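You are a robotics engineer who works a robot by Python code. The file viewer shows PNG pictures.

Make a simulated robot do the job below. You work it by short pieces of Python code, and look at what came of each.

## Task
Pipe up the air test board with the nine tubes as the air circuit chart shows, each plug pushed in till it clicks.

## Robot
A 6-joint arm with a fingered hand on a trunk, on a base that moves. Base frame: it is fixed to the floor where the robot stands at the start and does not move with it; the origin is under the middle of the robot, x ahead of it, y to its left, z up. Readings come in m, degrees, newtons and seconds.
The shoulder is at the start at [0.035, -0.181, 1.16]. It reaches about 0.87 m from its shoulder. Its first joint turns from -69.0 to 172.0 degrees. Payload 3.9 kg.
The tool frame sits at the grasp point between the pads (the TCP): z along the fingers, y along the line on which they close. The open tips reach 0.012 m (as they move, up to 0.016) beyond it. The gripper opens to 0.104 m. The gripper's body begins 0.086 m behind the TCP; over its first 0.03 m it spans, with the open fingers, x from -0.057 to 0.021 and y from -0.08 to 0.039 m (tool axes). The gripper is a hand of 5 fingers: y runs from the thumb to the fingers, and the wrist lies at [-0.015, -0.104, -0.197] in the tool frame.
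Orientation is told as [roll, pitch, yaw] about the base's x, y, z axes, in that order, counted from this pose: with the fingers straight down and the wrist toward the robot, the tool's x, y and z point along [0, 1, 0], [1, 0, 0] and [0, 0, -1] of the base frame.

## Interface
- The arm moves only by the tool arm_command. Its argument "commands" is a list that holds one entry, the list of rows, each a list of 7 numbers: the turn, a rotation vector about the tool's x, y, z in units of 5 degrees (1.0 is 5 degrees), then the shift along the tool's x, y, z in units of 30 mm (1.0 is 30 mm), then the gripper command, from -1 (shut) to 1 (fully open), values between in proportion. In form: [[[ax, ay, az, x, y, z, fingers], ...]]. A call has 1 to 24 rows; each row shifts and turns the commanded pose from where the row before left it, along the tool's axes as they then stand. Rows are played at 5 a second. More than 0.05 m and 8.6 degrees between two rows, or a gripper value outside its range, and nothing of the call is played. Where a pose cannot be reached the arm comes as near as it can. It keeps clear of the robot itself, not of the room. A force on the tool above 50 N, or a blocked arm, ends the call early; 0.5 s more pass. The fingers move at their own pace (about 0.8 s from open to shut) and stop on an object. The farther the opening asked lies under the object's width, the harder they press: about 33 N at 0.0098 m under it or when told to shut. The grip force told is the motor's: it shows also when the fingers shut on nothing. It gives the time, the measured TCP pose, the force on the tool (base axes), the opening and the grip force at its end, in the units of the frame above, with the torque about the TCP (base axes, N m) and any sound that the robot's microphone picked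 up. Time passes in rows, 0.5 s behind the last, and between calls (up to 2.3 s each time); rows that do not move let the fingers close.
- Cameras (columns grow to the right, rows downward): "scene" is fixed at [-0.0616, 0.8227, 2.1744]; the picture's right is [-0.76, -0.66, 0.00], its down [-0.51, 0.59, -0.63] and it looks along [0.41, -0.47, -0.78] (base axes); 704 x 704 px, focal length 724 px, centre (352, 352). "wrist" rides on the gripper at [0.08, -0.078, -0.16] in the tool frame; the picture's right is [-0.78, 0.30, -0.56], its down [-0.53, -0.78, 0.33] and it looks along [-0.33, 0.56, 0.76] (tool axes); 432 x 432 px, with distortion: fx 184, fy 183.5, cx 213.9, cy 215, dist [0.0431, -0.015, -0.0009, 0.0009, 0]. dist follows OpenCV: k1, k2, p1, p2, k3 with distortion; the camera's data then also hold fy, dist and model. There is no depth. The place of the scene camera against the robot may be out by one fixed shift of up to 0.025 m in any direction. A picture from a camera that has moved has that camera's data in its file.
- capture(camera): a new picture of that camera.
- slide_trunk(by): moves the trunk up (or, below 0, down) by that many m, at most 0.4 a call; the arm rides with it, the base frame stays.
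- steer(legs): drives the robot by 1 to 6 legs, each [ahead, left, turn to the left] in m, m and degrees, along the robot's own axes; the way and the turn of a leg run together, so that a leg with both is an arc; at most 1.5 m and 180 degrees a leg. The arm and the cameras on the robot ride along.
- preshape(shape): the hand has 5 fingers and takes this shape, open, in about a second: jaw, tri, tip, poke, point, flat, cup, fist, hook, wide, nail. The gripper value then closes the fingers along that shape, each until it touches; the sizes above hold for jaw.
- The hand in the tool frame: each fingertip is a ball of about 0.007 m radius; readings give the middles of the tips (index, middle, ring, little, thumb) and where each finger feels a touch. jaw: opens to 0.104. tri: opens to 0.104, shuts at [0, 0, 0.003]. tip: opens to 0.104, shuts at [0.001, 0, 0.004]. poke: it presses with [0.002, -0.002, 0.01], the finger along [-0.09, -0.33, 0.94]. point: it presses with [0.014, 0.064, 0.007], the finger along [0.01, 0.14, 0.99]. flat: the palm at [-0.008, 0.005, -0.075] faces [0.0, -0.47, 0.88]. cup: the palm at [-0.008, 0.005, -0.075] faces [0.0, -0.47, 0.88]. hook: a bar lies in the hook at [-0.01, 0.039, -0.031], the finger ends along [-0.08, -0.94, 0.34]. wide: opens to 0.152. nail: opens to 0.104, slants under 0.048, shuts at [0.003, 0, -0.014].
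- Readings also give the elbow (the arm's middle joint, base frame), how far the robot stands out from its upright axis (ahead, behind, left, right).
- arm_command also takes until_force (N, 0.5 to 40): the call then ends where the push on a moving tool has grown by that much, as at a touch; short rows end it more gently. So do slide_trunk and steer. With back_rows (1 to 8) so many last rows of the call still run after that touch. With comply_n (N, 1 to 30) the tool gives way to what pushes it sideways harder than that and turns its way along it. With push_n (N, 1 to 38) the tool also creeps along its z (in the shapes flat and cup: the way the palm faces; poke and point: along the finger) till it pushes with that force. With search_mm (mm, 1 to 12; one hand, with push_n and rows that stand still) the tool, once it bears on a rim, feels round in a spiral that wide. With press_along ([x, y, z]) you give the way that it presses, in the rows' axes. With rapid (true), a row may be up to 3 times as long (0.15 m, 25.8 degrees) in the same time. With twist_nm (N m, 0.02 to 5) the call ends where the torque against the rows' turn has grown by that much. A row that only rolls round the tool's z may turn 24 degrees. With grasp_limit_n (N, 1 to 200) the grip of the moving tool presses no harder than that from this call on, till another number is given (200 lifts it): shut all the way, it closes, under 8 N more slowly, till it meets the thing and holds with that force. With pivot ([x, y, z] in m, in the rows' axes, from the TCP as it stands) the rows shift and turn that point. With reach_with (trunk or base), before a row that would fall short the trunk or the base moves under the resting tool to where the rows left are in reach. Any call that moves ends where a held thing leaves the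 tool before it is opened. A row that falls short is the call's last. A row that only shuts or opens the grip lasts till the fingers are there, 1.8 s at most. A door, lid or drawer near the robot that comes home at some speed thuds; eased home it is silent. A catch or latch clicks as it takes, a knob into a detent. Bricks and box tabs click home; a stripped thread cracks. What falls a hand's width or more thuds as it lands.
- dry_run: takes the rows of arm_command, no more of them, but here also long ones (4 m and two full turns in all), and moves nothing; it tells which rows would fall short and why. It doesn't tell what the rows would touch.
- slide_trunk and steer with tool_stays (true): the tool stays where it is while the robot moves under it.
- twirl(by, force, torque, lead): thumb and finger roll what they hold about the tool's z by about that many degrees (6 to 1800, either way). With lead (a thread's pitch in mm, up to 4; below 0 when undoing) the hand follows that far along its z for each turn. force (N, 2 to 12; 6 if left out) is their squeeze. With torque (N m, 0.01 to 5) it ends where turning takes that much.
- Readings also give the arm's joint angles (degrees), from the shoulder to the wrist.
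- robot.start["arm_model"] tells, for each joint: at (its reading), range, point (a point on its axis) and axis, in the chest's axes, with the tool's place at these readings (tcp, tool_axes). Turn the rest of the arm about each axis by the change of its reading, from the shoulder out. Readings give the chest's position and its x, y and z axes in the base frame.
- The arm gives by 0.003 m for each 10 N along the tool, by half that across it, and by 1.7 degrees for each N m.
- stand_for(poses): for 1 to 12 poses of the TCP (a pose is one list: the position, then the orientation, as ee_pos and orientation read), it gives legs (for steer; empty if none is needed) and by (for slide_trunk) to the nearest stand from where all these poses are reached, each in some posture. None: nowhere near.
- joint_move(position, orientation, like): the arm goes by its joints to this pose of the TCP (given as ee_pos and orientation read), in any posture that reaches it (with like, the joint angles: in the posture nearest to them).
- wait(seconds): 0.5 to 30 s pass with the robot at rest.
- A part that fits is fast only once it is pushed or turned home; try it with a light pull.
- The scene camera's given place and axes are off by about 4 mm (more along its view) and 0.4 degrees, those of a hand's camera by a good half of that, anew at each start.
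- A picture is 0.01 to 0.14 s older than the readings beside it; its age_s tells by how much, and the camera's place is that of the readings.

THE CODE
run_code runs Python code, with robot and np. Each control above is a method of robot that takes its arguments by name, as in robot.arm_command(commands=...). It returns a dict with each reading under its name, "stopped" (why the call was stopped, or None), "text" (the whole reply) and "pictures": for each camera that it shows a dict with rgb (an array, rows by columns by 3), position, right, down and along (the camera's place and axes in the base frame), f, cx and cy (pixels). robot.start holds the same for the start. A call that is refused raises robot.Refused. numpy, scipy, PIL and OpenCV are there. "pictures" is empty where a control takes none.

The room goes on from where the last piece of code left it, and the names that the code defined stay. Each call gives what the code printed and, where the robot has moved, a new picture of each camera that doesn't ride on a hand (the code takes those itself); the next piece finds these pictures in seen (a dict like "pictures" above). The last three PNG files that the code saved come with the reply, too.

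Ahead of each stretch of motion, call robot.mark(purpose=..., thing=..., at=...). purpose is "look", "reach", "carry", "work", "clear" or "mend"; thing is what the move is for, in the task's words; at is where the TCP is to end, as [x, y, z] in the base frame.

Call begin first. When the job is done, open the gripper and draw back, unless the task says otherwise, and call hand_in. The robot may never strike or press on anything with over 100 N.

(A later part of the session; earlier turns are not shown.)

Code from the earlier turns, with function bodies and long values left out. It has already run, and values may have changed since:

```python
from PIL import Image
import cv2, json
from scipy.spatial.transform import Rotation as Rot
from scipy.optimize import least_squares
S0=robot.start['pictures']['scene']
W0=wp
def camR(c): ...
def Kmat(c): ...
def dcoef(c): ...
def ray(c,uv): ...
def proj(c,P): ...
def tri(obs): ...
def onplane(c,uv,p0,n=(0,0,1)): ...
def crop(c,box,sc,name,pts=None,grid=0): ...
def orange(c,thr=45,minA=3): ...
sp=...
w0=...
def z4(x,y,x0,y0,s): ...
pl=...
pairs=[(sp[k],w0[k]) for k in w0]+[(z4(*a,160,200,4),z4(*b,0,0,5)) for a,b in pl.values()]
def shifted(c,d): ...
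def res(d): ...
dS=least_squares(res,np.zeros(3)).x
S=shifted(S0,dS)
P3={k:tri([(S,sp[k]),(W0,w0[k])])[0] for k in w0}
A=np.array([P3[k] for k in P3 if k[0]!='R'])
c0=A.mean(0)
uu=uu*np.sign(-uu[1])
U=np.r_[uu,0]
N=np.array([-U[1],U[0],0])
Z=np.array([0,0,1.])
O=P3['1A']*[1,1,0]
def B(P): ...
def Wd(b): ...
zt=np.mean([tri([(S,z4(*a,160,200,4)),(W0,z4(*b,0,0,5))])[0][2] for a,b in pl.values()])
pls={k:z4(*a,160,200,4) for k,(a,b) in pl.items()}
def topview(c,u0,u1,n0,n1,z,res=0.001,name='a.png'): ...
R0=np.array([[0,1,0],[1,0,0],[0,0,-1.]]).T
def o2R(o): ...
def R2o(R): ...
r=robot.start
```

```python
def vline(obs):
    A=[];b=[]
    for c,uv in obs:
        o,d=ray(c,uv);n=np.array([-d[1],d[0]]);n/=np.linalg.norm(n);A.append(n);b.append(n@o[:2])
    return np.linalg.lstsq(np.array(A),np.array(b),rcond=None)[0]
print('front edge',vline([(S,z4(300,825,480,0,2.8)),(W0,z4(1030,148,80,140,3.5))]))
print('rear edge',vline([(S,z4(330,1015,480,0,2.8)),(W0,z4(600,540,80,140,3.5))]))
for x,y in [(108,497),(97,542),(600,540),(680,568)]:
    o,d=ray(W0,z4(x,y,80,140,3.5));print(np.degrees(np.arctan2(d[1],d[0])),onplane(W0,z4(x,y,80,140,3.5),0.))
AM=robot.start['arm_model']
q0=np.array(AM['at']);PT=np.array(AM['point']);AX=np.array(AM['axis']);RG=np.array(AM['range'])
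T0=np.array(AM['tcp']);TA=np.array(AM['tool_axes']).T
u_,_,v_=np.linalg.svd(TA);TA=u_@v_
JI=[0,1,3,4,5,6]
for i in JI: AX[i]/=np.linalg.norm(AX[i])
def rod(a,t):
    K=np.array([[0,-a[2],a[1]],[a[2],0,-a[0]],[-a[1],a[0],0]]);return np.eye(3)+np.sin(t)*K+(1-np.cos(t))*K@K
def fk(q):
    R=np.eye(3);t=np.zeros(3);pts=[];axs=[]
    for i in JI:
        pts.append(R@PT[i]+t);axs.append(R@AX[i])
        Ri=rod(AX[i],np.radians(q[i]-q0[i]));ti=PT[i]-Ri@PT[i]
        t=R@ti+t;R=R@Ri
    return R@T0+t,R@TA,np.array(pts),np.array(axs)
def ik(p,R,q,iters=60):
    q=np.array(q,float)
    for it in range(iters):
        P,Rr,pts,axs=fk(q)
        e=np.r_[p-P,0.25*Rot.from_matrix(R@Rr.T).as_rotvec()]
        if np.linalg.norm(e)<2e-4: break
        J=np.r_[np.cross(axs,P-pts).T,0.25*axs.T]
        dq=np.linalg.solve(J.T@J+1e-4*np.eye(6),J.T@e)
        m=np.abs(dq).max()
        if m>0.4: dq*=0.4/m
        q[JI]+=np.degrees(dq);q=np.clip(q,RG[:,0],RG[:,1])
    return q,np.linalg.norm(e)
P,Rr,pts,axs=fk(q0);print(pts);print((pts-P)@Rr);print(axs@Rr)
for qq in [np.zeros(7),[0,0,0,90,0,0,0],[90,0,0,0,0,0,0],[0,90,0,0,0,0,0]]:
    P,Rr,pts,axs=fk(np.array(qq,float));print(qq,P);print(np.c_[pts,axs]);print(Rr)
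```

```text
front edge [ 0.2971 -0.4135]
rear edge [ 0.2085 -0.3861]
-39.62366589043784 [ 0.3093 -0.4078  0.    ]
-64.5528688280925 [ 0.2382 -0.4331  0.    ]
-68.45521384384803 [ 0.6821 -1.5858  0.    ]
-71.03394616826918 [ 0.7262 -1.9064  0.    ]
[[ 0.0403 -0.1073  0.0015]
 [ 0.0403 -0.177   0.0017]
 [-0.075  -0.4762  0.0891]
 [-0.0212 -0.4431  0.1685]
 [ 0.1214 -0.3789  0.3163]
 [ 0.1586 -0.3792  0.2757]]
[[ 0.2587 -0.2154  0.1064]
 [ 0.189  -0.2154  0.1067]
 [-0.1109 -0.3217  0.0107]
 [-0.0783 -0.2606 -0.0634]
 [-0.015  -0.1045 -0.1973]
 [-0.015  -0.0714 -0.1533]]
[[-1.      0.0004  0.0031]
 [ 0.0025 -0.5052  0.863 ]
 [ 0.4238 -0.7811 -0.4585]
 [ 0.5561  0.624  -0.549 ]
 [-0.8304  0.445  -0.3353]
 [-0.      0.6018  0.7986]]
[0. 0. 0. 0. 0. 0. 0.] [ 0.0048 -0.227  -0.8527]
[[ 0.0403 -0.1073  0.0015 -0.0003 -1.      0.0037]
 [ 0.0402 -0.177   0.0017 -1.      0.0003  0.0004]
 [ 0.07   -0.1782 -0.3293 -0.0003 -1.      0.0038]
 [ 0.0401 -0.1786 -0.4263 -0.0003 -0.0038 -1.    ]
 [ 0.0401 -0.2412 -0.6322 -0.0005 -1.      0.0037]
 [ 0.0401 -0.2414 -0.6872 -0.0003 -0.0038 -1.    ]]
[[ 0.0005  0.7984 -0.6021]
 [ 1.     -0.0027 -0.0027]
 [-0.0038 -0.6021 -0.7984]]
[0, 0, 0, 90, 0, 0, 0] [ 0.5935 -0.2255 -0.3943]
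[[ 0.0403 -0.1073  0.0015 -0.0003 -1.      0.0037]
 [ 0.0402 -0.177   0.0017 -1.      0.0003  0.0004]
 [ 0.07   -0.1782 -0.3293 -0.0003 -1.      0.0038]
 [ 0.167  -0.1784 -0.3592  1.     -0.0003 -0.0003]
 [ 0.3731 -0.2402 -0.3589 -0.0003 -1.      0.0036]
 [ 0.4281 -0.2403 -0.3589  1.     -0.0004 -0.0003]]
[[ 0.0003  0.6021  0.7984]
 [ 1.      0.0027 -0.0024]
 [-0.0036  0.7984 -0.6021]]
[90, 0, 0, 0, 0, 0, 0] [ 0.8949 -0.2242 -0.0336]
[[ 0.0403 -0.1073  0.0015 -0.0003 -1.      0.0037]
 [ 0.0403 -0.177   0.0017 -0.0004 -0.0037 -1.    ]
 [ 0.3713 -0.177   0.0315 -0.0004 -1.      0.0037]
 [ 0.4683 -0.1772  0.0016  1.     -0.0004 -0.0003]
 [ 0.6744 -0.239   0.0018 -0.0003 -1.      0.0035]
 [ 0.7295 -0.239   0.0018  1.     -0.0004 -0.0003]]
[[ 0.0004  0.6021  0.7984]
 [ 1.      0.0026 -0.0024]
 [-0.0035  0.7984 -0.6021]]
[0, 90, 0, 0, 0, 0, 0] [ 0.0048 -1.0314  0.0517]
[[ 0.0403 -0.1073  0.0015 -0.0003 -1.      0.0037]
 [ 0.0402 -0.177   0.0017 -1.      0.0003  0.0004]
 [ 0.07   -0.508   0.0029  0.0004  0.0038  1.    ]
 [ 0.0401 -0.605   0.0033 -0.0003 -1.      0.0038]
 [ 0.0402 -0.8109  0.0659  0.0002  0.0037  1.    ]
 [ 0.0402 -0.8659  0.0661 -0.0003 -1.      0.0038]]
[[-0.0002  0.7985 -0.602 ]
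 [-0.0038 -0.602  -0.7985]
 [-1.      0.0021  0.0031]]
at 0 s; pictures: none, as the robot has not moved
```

```python
pts=[]
for z,rad in [(0.85,0.284),(0.2,0.284)]:
    for a in np.arange(0,360,10): pts.append([rad*np.cos(np.radians(a)),rad*np.sin(np.radians(a)),z])
crop(S0,(400,240,704,704),2.8,'a.png',pts=proj(S,np.array(pts)),grid=20)
for z in [0.8,0.9,1.0]:
    print(z,[onplane(S,uv,z)[:2] for uv in [(566,413),(530,448),(508,488),(509,520),(545,560),(630,608),(665,622),(703,622)]])
def Rplug(d,s,th,up=None):
    d=np.array(d,float);d/=np.linalg.norm(d)
    up=Z if up is None else np.array(up,float)
    up=up-d*(up@d);up/=np.linalg.norm(up);t=np.radians(th)
    z=np.sin(t)*d-np.cos(t)*up;x=s*(np.cos(t)*d+np.sin(t)*up)
    return np.stack([x,np.cross(z,x),z],1)
def pose(P,R): return list(map(float,P))+list(map(float,R2o(R)))
for nm,ps in {'b1L+LC':[pose(Wd([-0.235,-0.04,0.862]),Rplug(-U,1,40)),pose(Wd([-0.19,-0.02,1.11]),Rplug(N,1,40))],
 'b1R+3A':[pose(Wd([0.3,-0.15,0.862]),Rplug(U,-1,45)),pose(Wd([0.11,-0.02,0.99]),Rplug(N,-1,45))]}.items():
    print(nm,robot.stand_for(poses=ps))
```

```text
0.8 [array([ 0.1895, -0.2076]), array([ 0.2017, -0.0739]), array([0.1838, 0.0412]), array([0.1415, 0.1019]), array([0.0399, 0.1276]), array([-0.1329,  0.1039]), array([-0.1952,  0.0848]), array([-0.2492,  0.0379])]
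0.9 [array([ 0.1721, -0.1334]), array([ 0.1834, -0.0094]), array([0.1668, 0.0974]), array([0.1275, 0.1538]), array([0.0333, 0.1776]), array([-0.127 ,  0.1556]), array([-0.1847,  0.1378]), array([-0.2349,  0.0943])]
1.0 [array([ 0.1547, -0.0592]), array([0.165 , 0.0552]), array([0.1498, 0.1536]), array([0.1136, 0.2056]), array([0.0267, 0.2276]), array([-0.1211,  0.2073]), array([-0.1743,  0.1909]), array([-0.2205,  0.1508])]
b1L+LC {'stopped': None, 'text': 'legs: [[0.225, 0.225, 0.0], [0.0, 0.0, 15.0]]\nby: 0.0', 'legs': [[0.225, 0.225, 0.0], [0.0, 0.0, 15.0]], 'by': 0.0, 'pictures': {}}
b1R+3A {'stopped': None, 'text': 'legs: [[0.3, 0.0, 0.0]]\nby: 0.0', 'legs': [[0.3, 0.0, 0.0]], 'by': 0.0, 'pictures': {}}
at 0 s; pictures: scene, a.png
```

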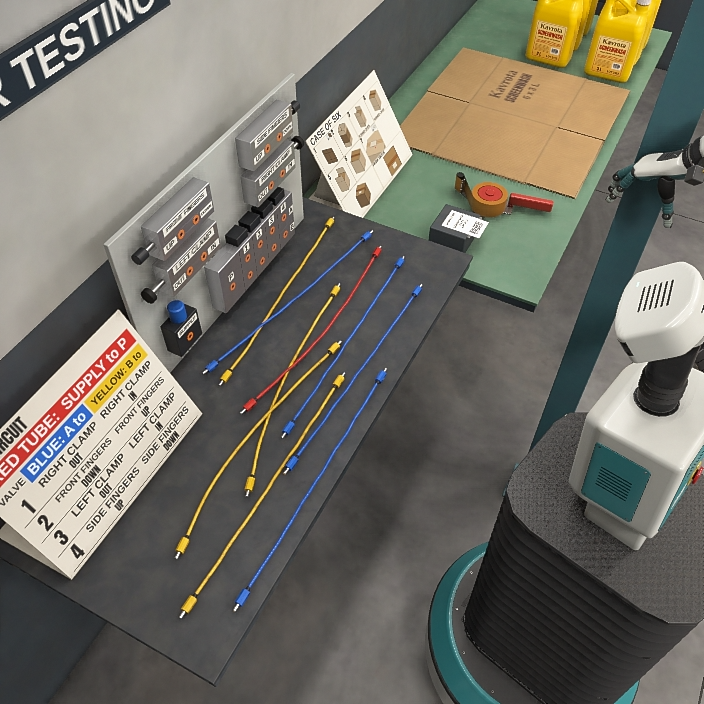

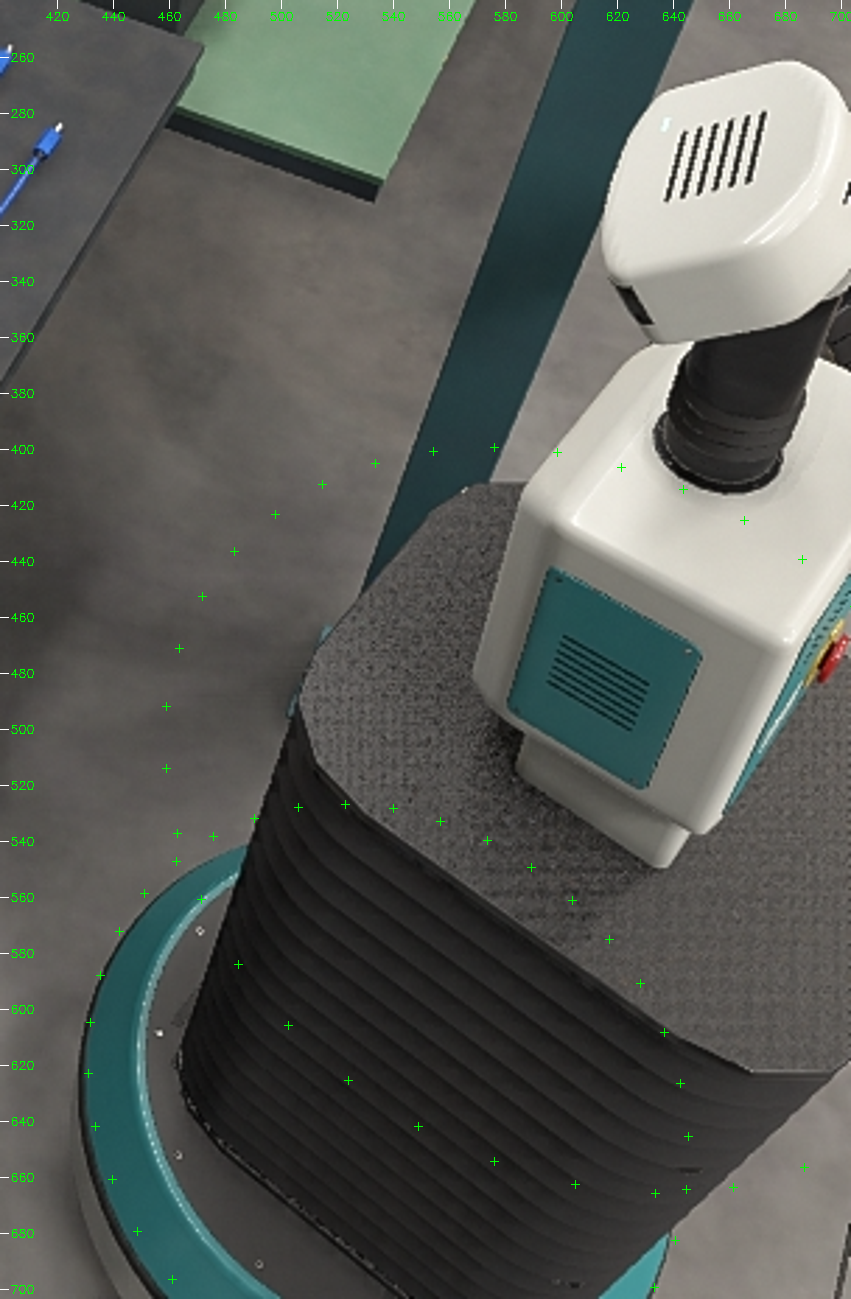

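```python
YAWB=np.degrees(np.arctan2(N[1],N[0]))
def chest(ur,nr,hd,dz,pitch=5.4):
    Rz=Rot.from_euler('z',YAWB+hd,degrees=True).as_matrix()
    return Wd([ur,nr,1.1638+dz]),Rz@Rot.from_euler('y',pitch,degrees=True).as_matrix()
def margin(q):
    m=np.minimum(q-RG[:,0],RG[:,1]-q)[JI]
    return min(m.min(),q[3]-25,abs(q[5])-8,abs(q[1]-90)-5)
seeds=[[20,20,0,80,a,b,c] for a,b,c in [(0,-50,0),(90,50,0),(-90,50,0),(90,-50,90),(-90,-50,-90),(0,50,120),(0,50,-120)]]
def sols(P,R,ch,seeds=seeds):
    c,Rc=ch;p=Rc.T@(P-c);Rr=Rc.T@R;out=[]
    for s_ in seeds:
        q,e=ik(p,Rr,s_,40)
        if e<1e-3 and not any(np.abs(q-o).max()<3 for o in out): out.append(q)
    return out
import time;t=time.time()
tests={'A b1L':([-0.235,-0.04,.862],Rplug(-U,1,40)),'A rL':([-0.28,-0.17,.862],Rplug(-U,1,40)),'A b2L':([-0.3,-0.28,.862],Rplug(-U,1,40)),
'A FF':([-0.19,-.02,1.214],Rplug(N,1,40)),'A SUP':([-0.24,-.02,.952],Rplug(N,1,40)),'A 1B':([0,-.02,.93],Rplug(N,1,40)),'A 4B':([0.165,-.02,.93],Rplug(N,1,40)),'A SF':([0.175,-.02,1.214],Rplug(N,1,40)),
'B y1R':([0.3,-0.04,.862],Rplug(U,-1,45)),'B b2R':([0.27,-0.27,.862],Rplug(U,-1,45)),'B b4R':([-0.08,-0.395,.862],Rplug(U,-1,45)),'B y3R':([-0.055,-0.26,.862],Rplug(U,-1,45)),
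'B 1B':([0,-.02,.93],Rplug(N,-1,45)),'B 4B':([0.165,-.02,.93],Rplug(N,-1,45)),'B SF':([0.175,-.02,1.214],Rplug(N,-1,45)),
'A y1R':([0.3,-0.04,.862],Rplug(U,1,40)),'A b2R':([0.27,-0.27,.862],Rplug(U,1,40)),'A y3R':([-0.055,-0.26,.862],Rplug(U,1,40)),'A back':([0,-0.3,.862],Rplug(-N,1,40)),'B back':([0,-0.3,.862],Rplug(-N,-1,45))}
for st in [(-0.4,-0.72,15,0.1),(-0.15,-0.72,15,0.1)]:
    print(st);ch=chest(*st)
    for k,(b,R) in tests.items():
        so=sols(Wd(b),R,ch)
        print(' ',k,[ (np.round(q[JI]).astype(int).tolist(),int(margin(q))) for q in so], np.round(B(ch[0]+ch[1]@fk(so[0])[2][2]),2) if so else '')
print(time.time()-t)
```

```text
(-0.4, -0.72, 15, 0.1)
  A b1L [([28, 29, 76, 58, -57, 15], 48), ([31, 34, 51, -102, 51, 168], 3)] [-0.12 -0.46  1.01]
  A rL [([1, 30, 110, 46, -53, 36], 34), ([3, 41, 89, -108, 42, -167], 5)] [-0.08 -0.58  0.97]
  A b2L [([-19, 29, 128, 35, -48, 44], 15), ([-18, 51, 110, -118, 29, -146], 21)] [-0.06 -0.68  0.99]
  A FF [([63, 4, 83, -43, -105, 90], 10)] [-0.29 -0.34  1.11]
  A SUP [([37, -3, 74, -49, -81, 117], 20), ([36, 10, 91, 145, 92, -75], 18)] [-0.31 -0.45  1.  ]
  A 1B [([28, 29, 75, -18, -71, 116], 43)] [-0.12 -0.46  1.01]
  A 4B [([32, 44, 54, -2, -52, 110], 28)] [-0.05 -0.45  1.06]
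  A SF [([62, 51, 63, 2, -82, 85], 32), ([-21, 118, 76, 68, -48, 136], 22), ([-25, 122, 50, -84, 43, -77], 24)] [-0.04 -0.38  1.17]
  B y1R [] 
  B b2R [] 
  B b4R [([-34, 9, 130, -45, -69, 15], 13)] [-0.14 -0.8   0.99]
  B y3R [([-10, 21, 114, -31, -75, 12], 30)] [-0.11 -0.66  0.96]
  B 1B [([38, 52, 55, 91, -70, -124], 29), ([44, 50, 24, -85, 73, 28], -1)] [-0.02 -0.44  1.11]
  B 4B [] 
  B SF [] 
  A y1R [] 
  A b2R [] 
  A y3R [] 
  A back [] 
  B back [] 
(-0.15, -0.72, 15, 0.1)
  A b1L [([36, -4, 72, 20, -55, 25], 18), ([37, 8, 59, -140, 47, -168], 3)] [-0.06 -0.46  0.99]
  A rL [([16, -20, 98, 4, -62, 24], 2), ([16, 0, 92, -155, 56, -156], 8)] [-0.12 -0.58  0.96]
  A b2L [([-2, -11, 111, -164, 58, -160], 0)] [-0.05 -0.66  0.94]
  A FF [([72, -17, 76, 116, 110, -88], 5)] [-0.16 -0.37  1.16]
  A SUP [([55, -20, 56, 117, 89, -57], 3)] [-0.16 -0.42  1.08]
  A 1B [([37, -4, 71, -50, -79, 120], 19), ([35, 9, 88, 143, 89, -73], 20)] [-0.06 -0.45  0.99]
  A 4B [([30, 18, 78, -29, -76, 115], 38)] [ 0.07 -0.45  0.99]
  A SF [([60, 21, 86, -26, -104, 89], 10)] [ 0.06 -0.34  1.11]
  B y1R [([31, 28, 59, -22, -52, 4], 33)] [ 0.12 -0.45  1.01]
  B b2R [([-23, 44, 114, -19, -72, 31], 30), ([-64, 105, 118, -1, -74, 96], 2)] [ 0.26 -0.66  1.04]
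  B b4R [] 
  B y3R [] 
  B 1B [([29, 27, 91, 55, -66, -90], 48), ([31, 34, 68, -108, 59, 67], 42)] [ 0.12 -0.45  1.  ]
  B 4B [([28, 48, 75, 85, -62, -108], 36), ([32, 47, 48, -86, 64, 45], 23)] [ 0.22 -0.46  1.07]
  B SF [([60, 54, 81, 80, -91, -86], 23), ([64, 55, 54, -101, 90, 70], 24)] [ 0.22 -0.4   1.17]
  A y1R [] 
  A b2R [] 
  A y3R [] 
  A back [] 
  B back [] 
4.14029335975647
at 0 s; pictures: none, as the robot has not moved
```

```python
LOG=[];last=robot.start
def upd(r,show=True):
    global last
    if 'ee_pos' in r: last=r
    LOG.append({k:v for k,v in r.items() if k!='pictures'})
    if show: brief(r)
    return r
KNOWN={'stopped','text','pictures','clock','ee_pos','orientation','wrist_force','moment','grip_width','finger_force','shape','fingertips','joint angles','elbow','trunk travel left (down, up)','robot x, y, heading','stands out','chest position','chest axes'}
def BV(v): v=np.array(v);return np.array([v@U,v@N,v[2]])
def brief(r):
    print('t',r['clock'],'B',B(r['ee_pos']),'o',r['orientation'],'F(u,n,z)',np.round(BV(r['wrist_force']),1),'w',r['grip_width'],'ff',r['finger_force'],'q',np.round(np.array(r['joint angles'])[JI]).astype(int),'| stop:',r['stopped'],{k:v for k,v in r.items() if k not in KNOWN})
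def stand():
    x,y,h=last['robot x, y, heading'];b=B([x,y,0]);return np.array([b[0],b[1],h-YAWB])
def leg_to(ur,nr,hd,frm=None):
    x,y,h=last['robot x, y, heading'] if frm is None else frm
    T=Wd([ur,nr,0]);th=np.radians(YAWB+hd-h);c,s=np.cos(np.radians(h)),np.sin(np.radians(h))
    d=np.array([[c,s],[-s,c]])@(T[:2]-[x,y])
    if abs(th)>1e-4:
        V=np.array([[np.sin(th),-(1-np.cos(th))],[1-np.cos(th),np.sin(th)]])/th;d=np.linalg.solve(V,d)
    return [float(d[0]),float(d[1]),float(np.degrees(th))]
l2=leg_to(-0.37,-0.72,12,frm=[0,0.10,0]);print(l2)
robot.mark(purpose='reach',thing='blue tube nearest the air test board',at=Wd([-0.2,-0.1,1.0]).tolist())
r=upd(robot.steer(legs=[[0,0.10,0],l2]));print(stand())
r=upd(robot.slide_trunk(by=0.1))
r=upd(robot.preshape(shape='tip'));print(r['text'])
def cap(c='wrist'):
    p=robot.capture(camera=c)['pictures'][c]
    p=dict(p);p['tcp']=np.array(last['ee_pos']);p['R']=o2R(last['orientation']);p['tips']=np.array(last['fingertips'])
    if c=='scene': p['position']=np.array(p['position'])+dS
    return p
W1=cap();crop(W1,(0,0,432,432),2.2,'a.png',grid=40)
S1=cap('scene')
```

```text
[0.1956352492161326, 0.09710695725376318, 25.015678475792946]
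t 3.0 B [-0.054  -0.3968  1.2654] o [0.0, 0.0, 24.9] F(u,n,z) [ 0.2  0.4 -0.1] w 0.1037 ff 0.0 q [ 65 115 128 123 -94  34] | stop: None {}
[-0.3674 -0.7176 11.8843]
t 4.8 B [-0.054  -0.3978  1.3636] o [0.1, -0.1, 25.0] F(u,n,z) [ 0.5 -0.5  0.1] w 0.1037 ff 0.1 q [ 56 117 128 122 -89  33] | stop: None {}
t 5.7 B [-0.0543 -0.3982  1.365 ] o [0.0, -0.1, 24.9] F(u,n,z) [ 0.5 -0.  -0.4] w 0.0977 ff 0.3 q [ 56 117 128 122 -89  33] | stop: None {}
clock: 5.7
ee_pos: [0.5532, 0.001, 1.365]
orientation: [0.0, -0.1, 24.9]
wrist_force: [0.1, -0.5, -0.4]
moment: [0.0, 0.0, -0.01]
grip_width: 0.0977
finger_force: 0.3
shape: tip
fingertips: [[-0.0002, 0.0579, 0.0022], [-0.0091, -0.0032, -0.0431], [-0.0245, -0.0066, -0.0513], [-0.0365, -0.0094, -0.0566], [-0.0004, -0.0592, 0.0016]]
joint angles: [56.1, 117.2, 0.0, 127.7, 121.9, -88.6, 32.9]
elbow: [0.284, -0.2347, 1.375]
trunk travel left (down, up): [-0.368, 0.089]
robot x, y, heading: [0.1715, 0.2341, 24.9]
stands out: [0.316, 0.284, 0.284, 0.561]
chest position: [0.149, 0.22, 1.2639]
chest axes: [[0.9064, 0.4219, -0.0217], [-0.422, 0.9066, 0.0036], [0.0212, 0.0059, 0.9998]]
at 7 s; pictures: scene, a.png
```

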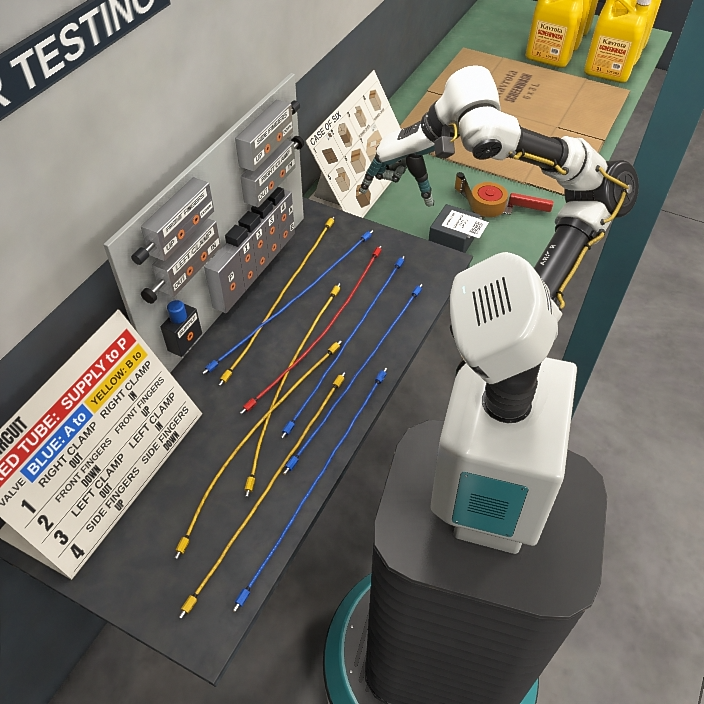

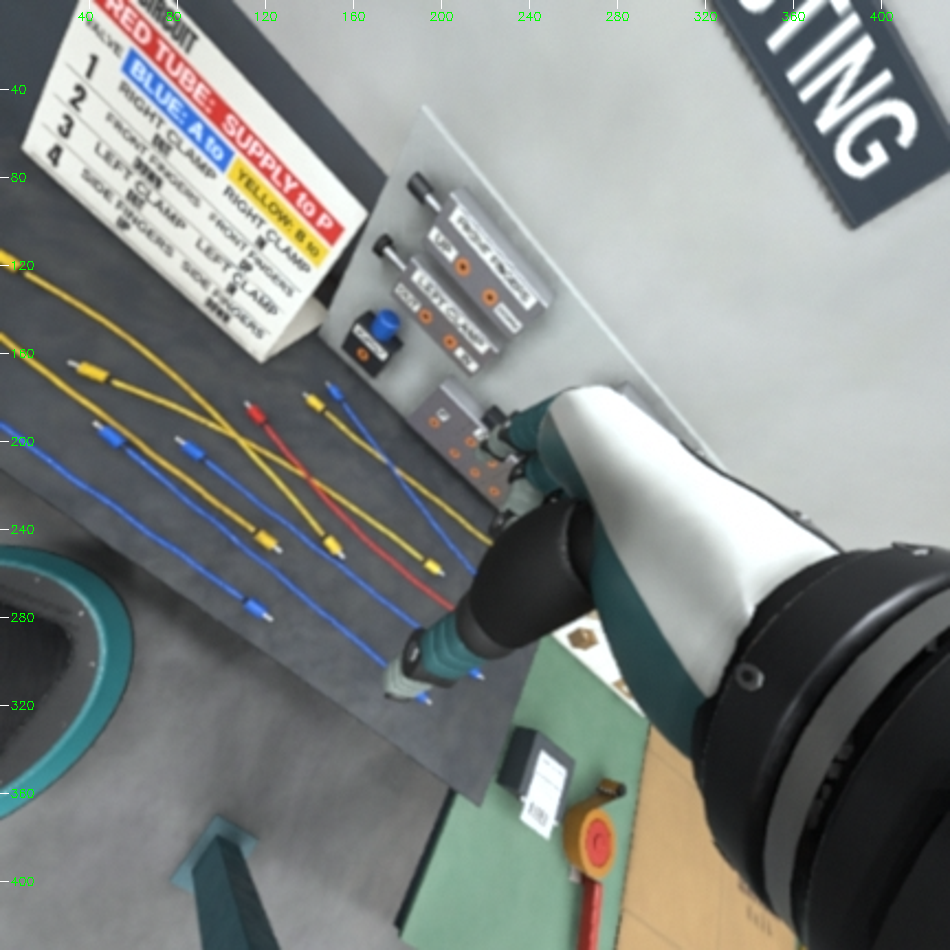

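```python
P=np.array(last['ee_pos']);R=o2R(last['orientation'])
tips=P+np.array(last['fingertips'])@R.T
crop(S1,(345,95,485,220),8,'a.png',pts=proj(S1,np.r_[tips,[P]]),grid=20)
ptsA=[P+R@(np.array([np.cos(.7),0,np.sin(.7)])*t+[0,0,0.003]) for t in [-0.014,0,0.014,0.028]]
ptsB=[P+R@(np.array([-np.cos(.78),0,np.sin(.78)])*t+[0,0,0.003]) for t in [-0.014,0.014,0.028]]
print(proj(W1,np.array(ptsA)),proj(W1,np.array(ptsB)))
crop(W1,(160,160,300,330),6,'b.png',pts=proj(W1,np.r_[tips,ptsA,ptsB]),grid=20)
print([(np.round(a,1),b) for a,b in orange(W1) if a[0]<240 and a[1]<230])
PORT={k:onplane(S,sp[k],O,N) for k in sp}
print({k:np.round(proj(W1,PORT[k])[0],1) for k in PORT})
```

```text
[[222.7105 254.3752]
 [209.8777 251.1016]
 [197.4832 247.953 ]
 [185.4908 244.9189]] [[207.3577 244.5823]
 [212.1333 256.9404]
 [214.1648 262.2012]]
[(array([209.7, 120.9]), np.int32(33)), (array([222.2, 134.6]), np.int32(28)), (array([193. , 143.5]), np.int32(22)), (array([204.2, 155. ]), np.int32(23)), (array([164.4, 160.6]), np.int32(26)), (array([197. , 191.7]), np.int32(7)), (array([213.8, 200.6]), np.int32(5)), (array([206.5, 205.5]), np.int32(4)), (array([140.5, 217.4]), np.int32(71)), (array([215.5, 214.5]), np.int32(4)), (array([224.3, 223. ]), np.int32(7))]
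{'SF_DOWN': array([292.2, 210.8]), 'SF_UP': array([282.6, 200.3]), 'RC_IN': array([267.8, 220.3]), 'RC_OUT': array([258.9, 210.9]), '4A': array([242.4, 227.9]), 'FF_DOWN': array([224.6, 134.4]), '3A': array([233.5, 219. ]), 'FF_UP': array([212.3, 120.2]), '4B': array([233.9, 231.3]), '2A': array([224.4, 209.9]), '3B': array([225.4, 223. ]), 'LC_IN': array([206. , 154.8]), '1A': array([215. , 200.5]), '2B': array([216.6, 214.4]), 'LC_OUT': array([195.1, 142.8]), '1B': array([207.5, 205.4]), 'P': array([198.5, 191.5]), 'SUP': array([166.2, 160.3])}
at 7 s; pictures: a.png, b.png
```

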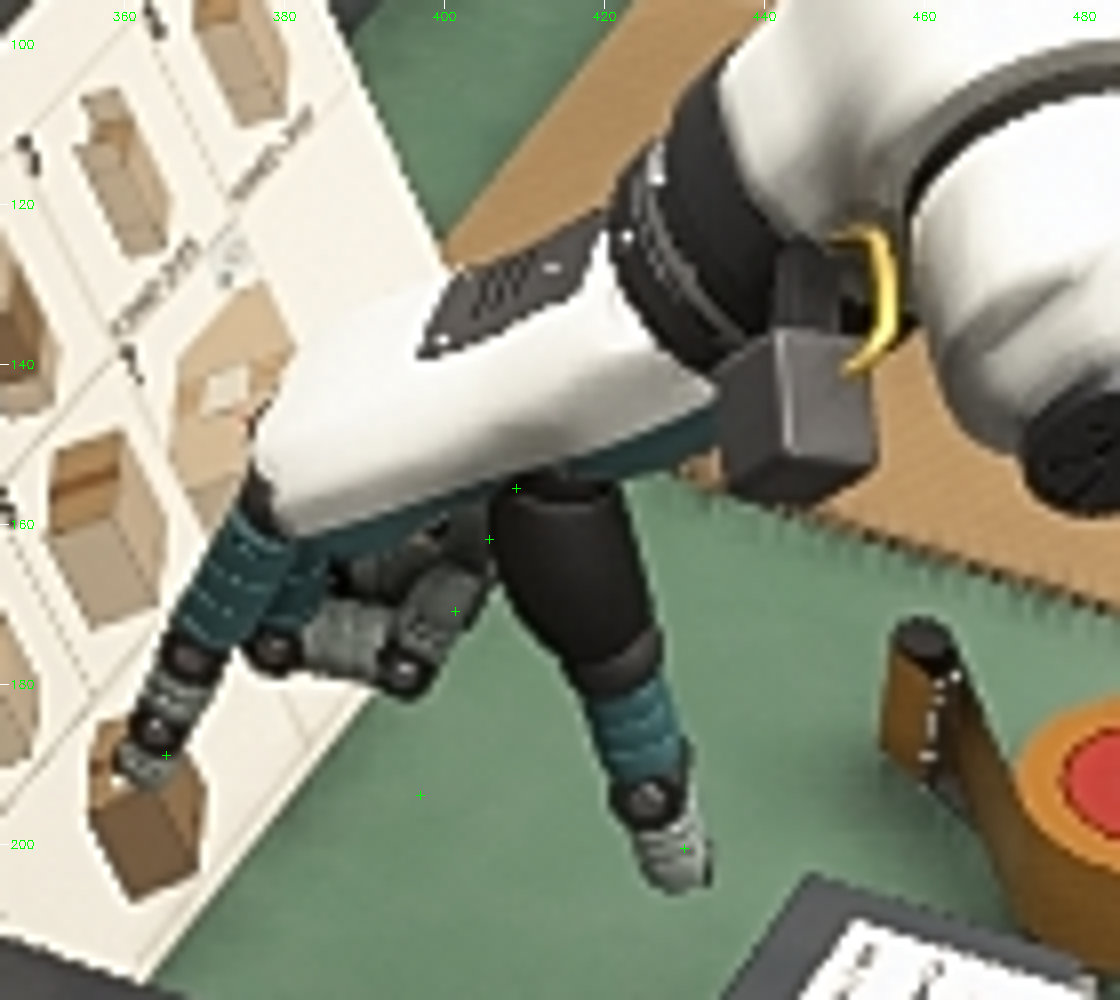

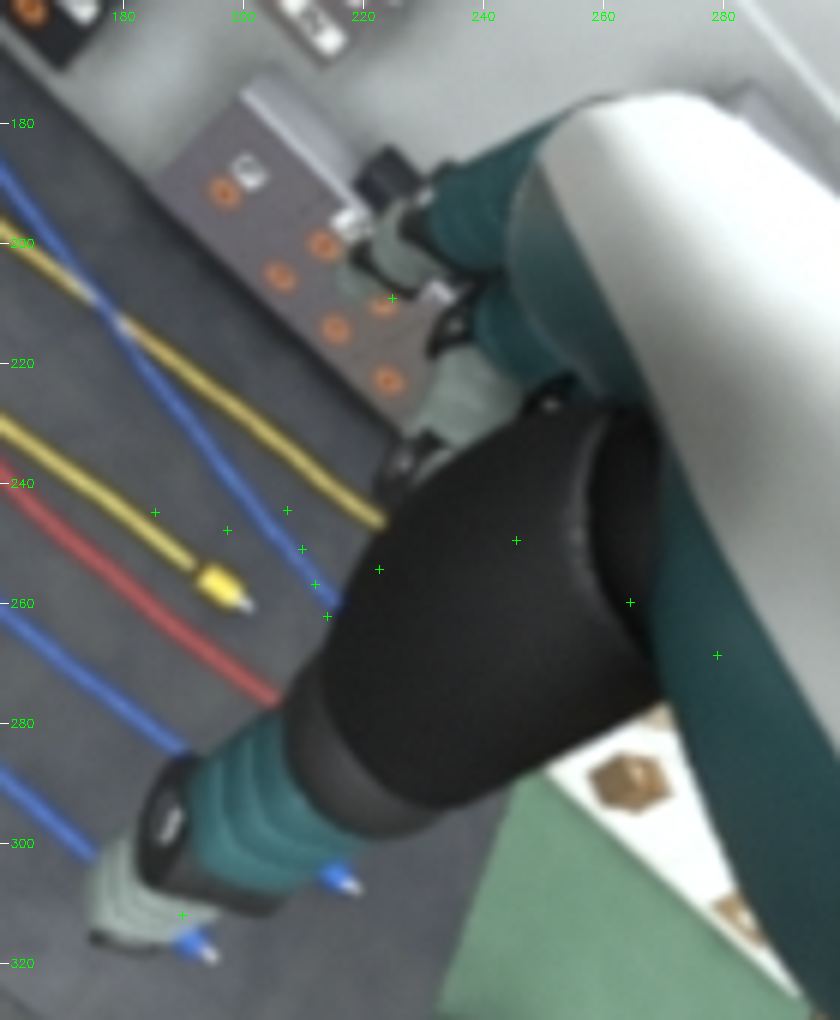

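```python
from scipy.spatial.transform import Slerp
def cur(): return np.array(last['ee_pos'],float),o2R(last['orientation'])
def curch():
    Rc=np.array(last['chest axes']).T;a,_,b=np.linalg.svd(Rc);return np.array(last['chest position']),a@b
def Dv(u,n,z=0): v=u*U+n*N+z*Z;return v/np.linalg.norm(v)
def upv(d,roll):
    # up vector turned about d by roll (deg, right-handed about d)
    d=np.array(d)/np.linalg.norm(d);up=Z-d*d[2];up/=np.linalg.norm(up);return rod(d,np.radians(roll))@up
def path(wps,step=0.03,rstep=7.0,start=None,smooth=True,ease=True):
    # wps: list of (P,R); returns list of poses, corners rounded
    P0,R0_=cur() if start is None else start
    Ps=[P0]+[np.array(w[0],float) for w in wps];Rs=[R0_]+[w[1] for w in wps]
    ang=[np.degrees(Rot.from_matrix(Rs[i].T@Rs[i+1]).magnitude()) for i in range(len(wps))]
    L=[max(np.linalg.norm(Ps[i+1]-Ps[i])/step,ang[i]/rstep,1e-3) for i in range(len(wps))]
    s=np.r_[0,np.cumsum(L)];n=int(np.ceil(s[-1]-1e-6))
    if ease and n>=4:
        w=np.ones(n+1);w[0]=.55;w[-1]=.45
    else: w=np.ones(max(n,1))
    t=np.clip(np.cumsum(w)/w.sum()*s[-1],0,s[-1])
    sl=Slerp(s,Rot.from_matrix(np.array(Rs)))
    def at(tt): return np.array([np.interp(tt,s,np.array(Ps)[:,k]) for k in range(3)])
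    out=[]
    for tt in t:
        h=min(0.8,tt,s[-1]-tt) if smooth else 0
        out.append(((at(tt-h)+2*at(tt)+at(tt+h))/4,sl(tt).as_matrix()))
    return out
GRIP=1.0
def torows(poses,g=None,start=None,g0=None):
    P,R=cur() if start is None else start
    rows=[];g=GRIP if g is None else g
    gs=g if np.ndim(g) else [g]*len(poses)
    for (P2,R2),gg in zip(poses,gs):
        rv=np.degrees(Rot.from_matrix(R.T@R2).as_rotvec())/5;sh=R.T@(P2-P)/0.03
        rows.append([float(x) for x in np.r_[rv,sh,gg]]);P,R=P2,R2
    return rows
def track(poses,ch=None,q=None,show=True):
    c,Rc=curch() if ch is None else ch
    q=np.array(last['joint angles'],float) if q is None else np.array(q,float);Q=[];E=[];EL=[]
    for P,R in poses:
        q,e=ik(Rc.T@(P-c),Rc.T@R,q);Q.append(q);E.append(e);EL.append(B(c+Rc@fk(q)[2][2]))
    Q=np.array(Q);EL=np.array(EL)
    if show: print('rows',len(Q),'maxerr %.4f'%max(E),'margin',int(min(margin(x) for x in Q)),'maxdq',int(np.abs(np.diff(Q,axis=0)).max()) if len(Q)>1 else 0,'end q',np.round(Q[-1][JI]).astype(int),'elbow minz %.2f'%EL[:,2].min())
    return Q,max(E)
def play(poses,g=None,show=True,**kw):
    global GRIP
    g=GRIP if g is None else g
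    gs=list(g) if np.ndim(g) else [g]*len(poses)
    k=int(np.ceil(len(poses)/24));m=int(np.ceil(len(poses)/k))
    for i in range(0,len(poses),m):
        rows=torows(poses[i:i+m],gs[i:i+m])
        r=upd(robot.arm_command(commands=[rows],**kw),show);GRIP=gs[i:i+m][-1]
        if r['stopped']: break
    return r
def gw(w): return float(np.clip(2*w/0.104-1,-1,1))
d=Dv(-0.98,0.19);Rg=Rplug(d,1,35,upv(d,0))
for ro in (10,-10): print(ro,BV(upv(d,ro)))
Ph=Wd([-0.19,-0.10,0.99])
so=sols(Ph,Rg,curch());print([np.round(x) for x in so])
```

```text
10 [0.0331 0.1705 0.9848]
-10 [-0.0331 -0.1705  0.9848]
[array([ 22.,  29.,   0., 105.,  37., -74.,  44.]), array([  23.,   43.,    0.,   87., -124.,   62., -149.])]
at 7 s; pictures: none, as the robot has not moved
```

```python
Rg=Rplug(d,1,35,upv(d,-8))
qg=sols(Ph,Rg,curch())[0];qa=np.array(last['joint angles']);c,Rc=curch()
ok=True
for t in np.linspace(0,1,8):
    P,R,pts,_=fk(qa+(qg-qa)*t);print(B(c+Rc@P),B(c+Rc@pts[4]),B(c+Rc@pts[2]));ok&=B(c+Rc@P)[1]<-0.06
if ok:
    robot.mark(purpose='reach',thing='left plug of the rear blue tube',at=Ph.tolist())
    r=upd(robot.joint_move(position=Ph.tolist(),orientation=R2o(Rg).tolist(),like=qg.tolist()))
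    W2=cap();crop(W2,(0,0,432,432),2.5,'a.png',grid=40)
```

```text
[-0.0584 -0.3986  1.3674] [-0.0227 -0.4984  1.5645] [ 0.1161 -0.71    1.3757]
[-0.0648 -0.3254  1.3528] [-0.0095 -0.4378  1.5382] [ 0.1285 -0.6429  1.3409]
[-0.0762 -0.2571  1.3242] [-0.0016 -0.379   1.4963] [ 0.1268 -0.5844  1.2925]
[-0.0912 -0.1968  1.281 ] [-0.0007 -0.3262  1.4395] [ 0.1114 -0.539   1.2336]
[-0.1093 -0.1479  1.2234] [-0.0084 -0.2836  1.37  ] [ 0.0832 -0.5099  1.1689]
[-0.1311 -0.1137  1.1532] [-0.0257 -0.2547  1.2913] [ 0.0438 -0.4988  1.1035]
[-0.1576 -0.097   1.0737] [-0.0532 -0.242   1.2085] [-0.0052 -0.5056  1.0429]
[-0.19 -0.1   0.99] [-0.0906 -0.2464  1.127 ] [-0.0617 -0.5285  0.9923]
t 12.1 B [-0.1895 -0.1003  0.9898] o [35.0, -8.3, 2.0] F(u,n,z) [0.  0.6 0. ] w 0.0976 ff 0.1 q [ 17  28 109  33 -66  43] | stop: None {}
at 13 s; pictures: scene, a.png
```

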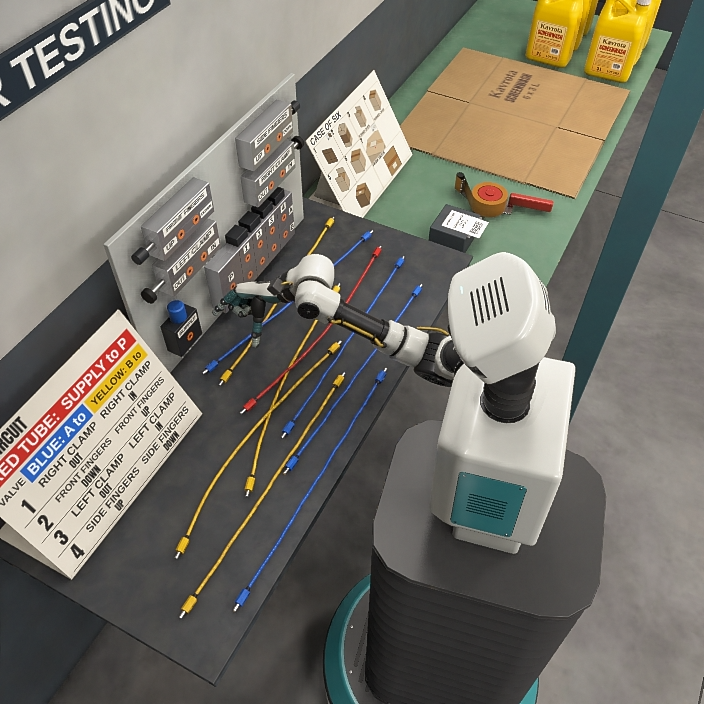

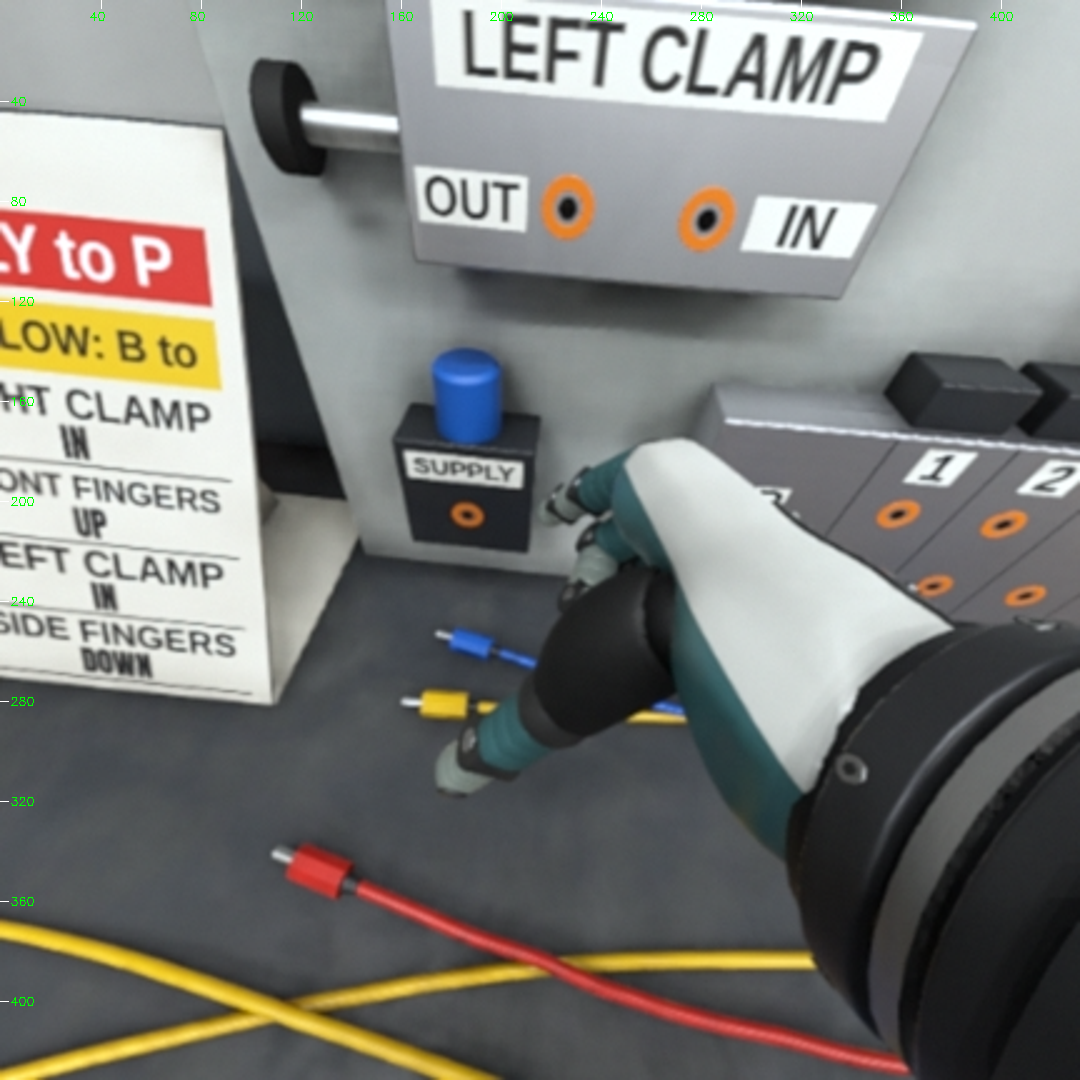

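```python
W0=dict(W0);W0['tcp']=np.array(robot.start['ee_pos']);W0['R']=o2R(robot.start['orientation'])
def ringfit(c,uv0,rad):
    # subpixel centre of an orange ring near uv0 (rad: expected outer radius px)
    a=c['rgb'].astype(float);H,Wd_=a.shape[:2];u,v=uv0
    R_=int(rad*1.5+3)
    for it in range(3):
        x0,y0=int(round(u))-R_,int(round(v))-R_
        if x0<0 or y0<0 or x0+2*R_+1>Wd_ or y0+2*R_+1>H: return None
        p=a[y0:y0+2*R_+1,x0:x0+2*R_+1]
        w=p[...,0]-p[...,2];hue=(p[...,1]-p[...,2])/np.maximum(w,1)
        w=np.where((hue>0.15)&(hue<0.68),w,0);mx=w.max()
        if mx<35: return None
        w=np.clip((w-0.25*mx)/(0.45*mx),0,1)
        yy,xx=np.mgrid[y0:y0+2*R_+1,x0:x0+2*R_+1]
        if rad>6:
            m=(w>0.5).astype(np.uint8);cs,_=cv2.findContours(m,cv2.RETR_EXTERNAL,cv2.CHAIN_APPROX_NONE)
            cc=max(cs,key=cv2.contourArea);f=np.zeros_like(m);cv2.drawContours(f,[cv2.convexHull(cc)],-1,1,-1)
            w=np.maximum(w*cv2.dilate(f,np.ones((3,3),np.uint8)),cv2.erode(f,np.ones((3,3),np.uint8)))
        u,v=(w*xx).sum()/w.sum(),(w*yy).sum()/w.sum()
    return np.array([u,v]),w.sum()
CAL=dict(w=np.zeros(6),s=np.r_[dS,0,0,0])
def fix(c,cw=None,cs=None,e=None):
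    # corrected camera
    c2=dict(c)
    if 'dist' in c and c['f']<300:
        cw=CAL['w'] if cw is None else cw;R=c['R']
        pos=np.array(c['position'])+R@cw[:3];Rc=Rot.from_rotvec(R@cw[3:]).as_matrix()@camR(c)
        if e is not None:
            dR=Rot.from_rotvec(e[3:]).as_matrix();pos=c['tcp']+dR@(pos-c['tcp'])+e[:3];Rc=dR@Rc
    else:
        cs=CAL['s'] if cs is None else cs
        pos=np.array(S0['position'])+cs[:3];Rc=Rot.from_rotvec(cs[3:]).as_matrix()@camR(S0)
    c2['position']=pos;c2['right'],c2['down'],c2['along']=Rc.T
    return c2
VIEWS=[]
def addview(c,names,tol=6,show=True):
    cf=fix(c);ob={}
    for k in names:
        uv=proj(cf,PORT[k])[0];dist=np.linalg.norm(PORT[k]-cf['position']);rad=c['f']*0.009/dist
        if (PORT[k]-cf['position'])@cf['along']<0.02: continue
        f=ringfit(c,uv,rad)
        if f is not None and np.linalg.norm(f[0]-uv)<tol: ob[k]=f[0]
        if show: print(k,np.round(uv,1),None if f is None else (np.round(f[0]-uv,2),round(f[1])),end='; ')
    VIEWS.append((c,ob));print()
PN=list(sp)
addview(S0,PN);addview(W0,list(w0));addview(W1,['FF_UP','FF_DOWN','LC_OUT','LC_IN','SUP','P','1A','1B','2B','3B']);addview(W2,['LC_OUT','LC_IN','SUP','1A','2A','2B'],tol=15)
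def BA():
    global PORT,BP
    nv=len(VIEWS)
    x0=np.r_[CAL['w'],CAL['s'],0,0,np.array([B(PORT[k])[[0,2]] for k in PN]).ravel(),np.zeros(6*nv)]
    def ports(x):
        uz=x[14:14+2*len(PN)].reshape(-1,2)
        return {k:Wd([uz[i,0],x[12]+x[13]*uz[i,0],uz[i,1]]) for i,k in enumerate(PN)}
    def f(x,parts=False):
        Pp=ports(x);r=[];E=x[14+2*len(PN):].reshape(-1,6)
        for (c,ob),e in zip(VIEWS,E):
            if not ob: continue
            cf=fix(c,x[:6],x[6:12],e)
            r.append(((proj(cf,np.array([Pp[k] for k in ob]))-np.array(list(ob.values())))/0.2).ravel())
        if parts: return r
        uz=dict(zip(PN,x[14:14+2*len(PN)].reshape(-1,2)))
        g=[]
        for i in '1234': g+=[uz[i+'A'][0]-uz[i+'B'][0],uz[i+'A'][1]-uz['1A'][1],uz[i+'B'][1]-uz['1B'][1]]
        for a_,b_ in [('LC_OUT','FF_UP'),('LC_IN','FF_DOWN'),('RC_OUT','SF_UP'),('RC_IN','SF_DOWN')]: g+=[uz[a_][0]-uz[b_][0],uz[a_][1]-uz['LC_OUT'][1],uz[b_][1]-uz['FF_UP'][1]]
        return np.r_[np.concatenate(r),x[:3]/0.0025,x[3:6]/0.005,x[6:9]/0.015,x[9:12]/0.008,(E/np.array([.0004]*3+[.0015]*3)).ravel(),np.array(g)/0.0001]
    sol=least_squares(f,x0,loss='soft_l1',x_scale=0.001);x=sol.x
    CAL['w']=x[:6];CAL['s']=x[6:12];PORT=ports(x);BP=x[12:14]
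    sd=np.sqrt(np.diag(np.linalg.inv(sol.jac.T@sol.jac)))
    print('w',x[:6],'sd',sd[:6]);print('s',x[6:12]);print('plane',BP,sd[12:16],'rms px',[round(float(np.sqrt((a**2).mean())*0.2),2) for a in f(x,True)])
BA()
for k in PN: print(k,B(PORT[k]))
crop(W2,(100,235,210,370),9,'a.png',grid=10)
crop(W2,(200,55,310,115),9,'b.png',grid=10)
```

```text
SF_DOWN [278.9 136.4] (array([0.03, 0.  ]), 40); SF_UP [267.3 148.1] (array([-0.16, -0.02]), 43); RC_IN [282.1 172.9] (array([-0.01,  0.03]), 35); RC_OUT [270.8 184.8] (array([ 0.05, -0.02]), 35); 4A [283.5 217. ] (array([0.06, 0.02]), 29); FF_DOWN [195.7 219.1] (array([-0.11,  0.06]), 48); 3A [271.8 230.1] (array([ 0.1 , -0.11]), 33); FF_UP [180.6 234.1] (array([ 0.07, -0.14]), 49); 4B [285.  233.8] (array([ 0.02, -0.  ]), 29); 2A [259.8 243.6] (array([ 0.03, -0.03]), 36); 3B [273.7 246.8] (array([-0.05,  0.1 ]), 31); LC_IN [203.4 255.9] (array([-0.04, -0.02]), 47); 1A [247.4 257.6] (array([-0.06,  0.02]), 34); 2B [261.9 260.4] (array([ 0.06, -0.07]), 34); LC_OUT [189.3 270.5] (array([0.08, 0.03]), 48); 1B [249.6 274.4] (array([ 0.19, -0.09]), 33); P [232.5 285.9] (array([-0.07,  0.07]), 36); SUP [189.7 335.8] (array([ 0.09, -0.09]), 40); 
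RC_OUT [183.6  19.4] (array([0.04, 0.66]), 45); P [112.4  24.7] (array([0.14, 0.32]), 42); 1A [135.4  31. ] (array([0.11, 0.27]), 41); RC_IN [196.9  31.8] (array([-0.23,  0.39]), 43); 2A [150.8  43.2] (array([0.31, 0.4 ]), 38); 1B [131.5  46.9] (array([0.47, 0.6 ]), 34); 3A [165.1  54.6] (array([0.18, 0.39]), 34); 2B [146.4  58.2] (array([0.35, 0.36]), 33); 4A [178.5  65.3] (array([0.11, 0.29]), 30); 3B [160.2  68.5] (array([0.05, 0.31]), 30); 4B [173.   78.1] (array([0.29, 0.33]), 28); 
FF_UP [212.3 120.2] (array([-2.39,  0.65]), 43); FF_DOWN [224.6 134.4] (array([-2.31,  0.26]), 41); LC_OUT [195.1 142.8] (array([-2.02,  0.5 ]), 33); LC_IN [206.  154.8] (array([-1.74,  0.23]), 32); SUP [166.2 160.3] (array([-1.79,  0.36]), 23); P [198.5 191.5] (array([-1.41,  0.16]), 18); 1A [215.  200.5] (array([-3.84,  1.98]), 30); 1B [207.5 205.4] (array([ 2.59, -2.42]), 33); 2B [216.6 214.4] (array([ 0.74, -0.71]), 25); 3B [225.4 223. ] (array([-1.09, -0.01]), 19); 
LC_OUT [225.4  80.6] (array([1.21, 1.84]), 413); LC_IN [281.   86.2] (array([1.3 , 0.97]), 424); SUP [185.6 204.7] (array([0.84, 0.77]), 90); 1A [357.9 205.5] (array([ 0.9 , -0.42]), 104); 2A [400.5 209.8] (array([ 0.63, -0.48]), 104); 2B [371.9 234.7] (array([ 1.75, -0.98]), 69); 
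w [-0.0032 -0.0039  0.0003 -0.0008 -0.0039  0.0022] sd [0.0033 0.0035 0.0021 0.0025 0.0018 0.0025]
s [ 0.0038 -0.0098 -0.009  -0.0081 -0.0027  0.0062]
plane [-0.0035  0.0114] [0.0039 0.0037 0.0037 0.0026] rms px [0.05, 0.08, 1.29, 0.12]
SF_DOWN [ 0.1796 -0.0014  1.2101]
SF_UP [ 0.1297 -0.002   1.2101]
RC_IN [ 0.1796 -0.0014  1.1103]
RC_OUT [ 0.1297 -0.002   1.1103]
4A [ 0.1694 -0.0015  0.9843]
FF_DOWN [-0.1403 -0.0051  1.2101]
3A [ 0.1143 -0.0022  0.9843]
FF_UP [-0.1903 -0.0056  1.2101]
4B [ 0.1694 -0.0015  0.9297]
2A [ 0.0598 -0.0028  0.9843]
3B [ 0.1143 -0.0022  0.9297]
LC_IN [-0.1403 -0.0051  1.1103]
1A [ 0.0046 -0.0034  0.9843]
2B [ 0.0598 -0.0028  0.9297]
LC_OUT [-0.1903 -0.0056  1.1103]
1B [ 0.0046 -0.0034  0.9297]
P [-0.0655 -0.0042  0.9526]
SUP [-0.2356 -0.0061  0.9496]
at 13 s; pictures: a.png, b.png
```

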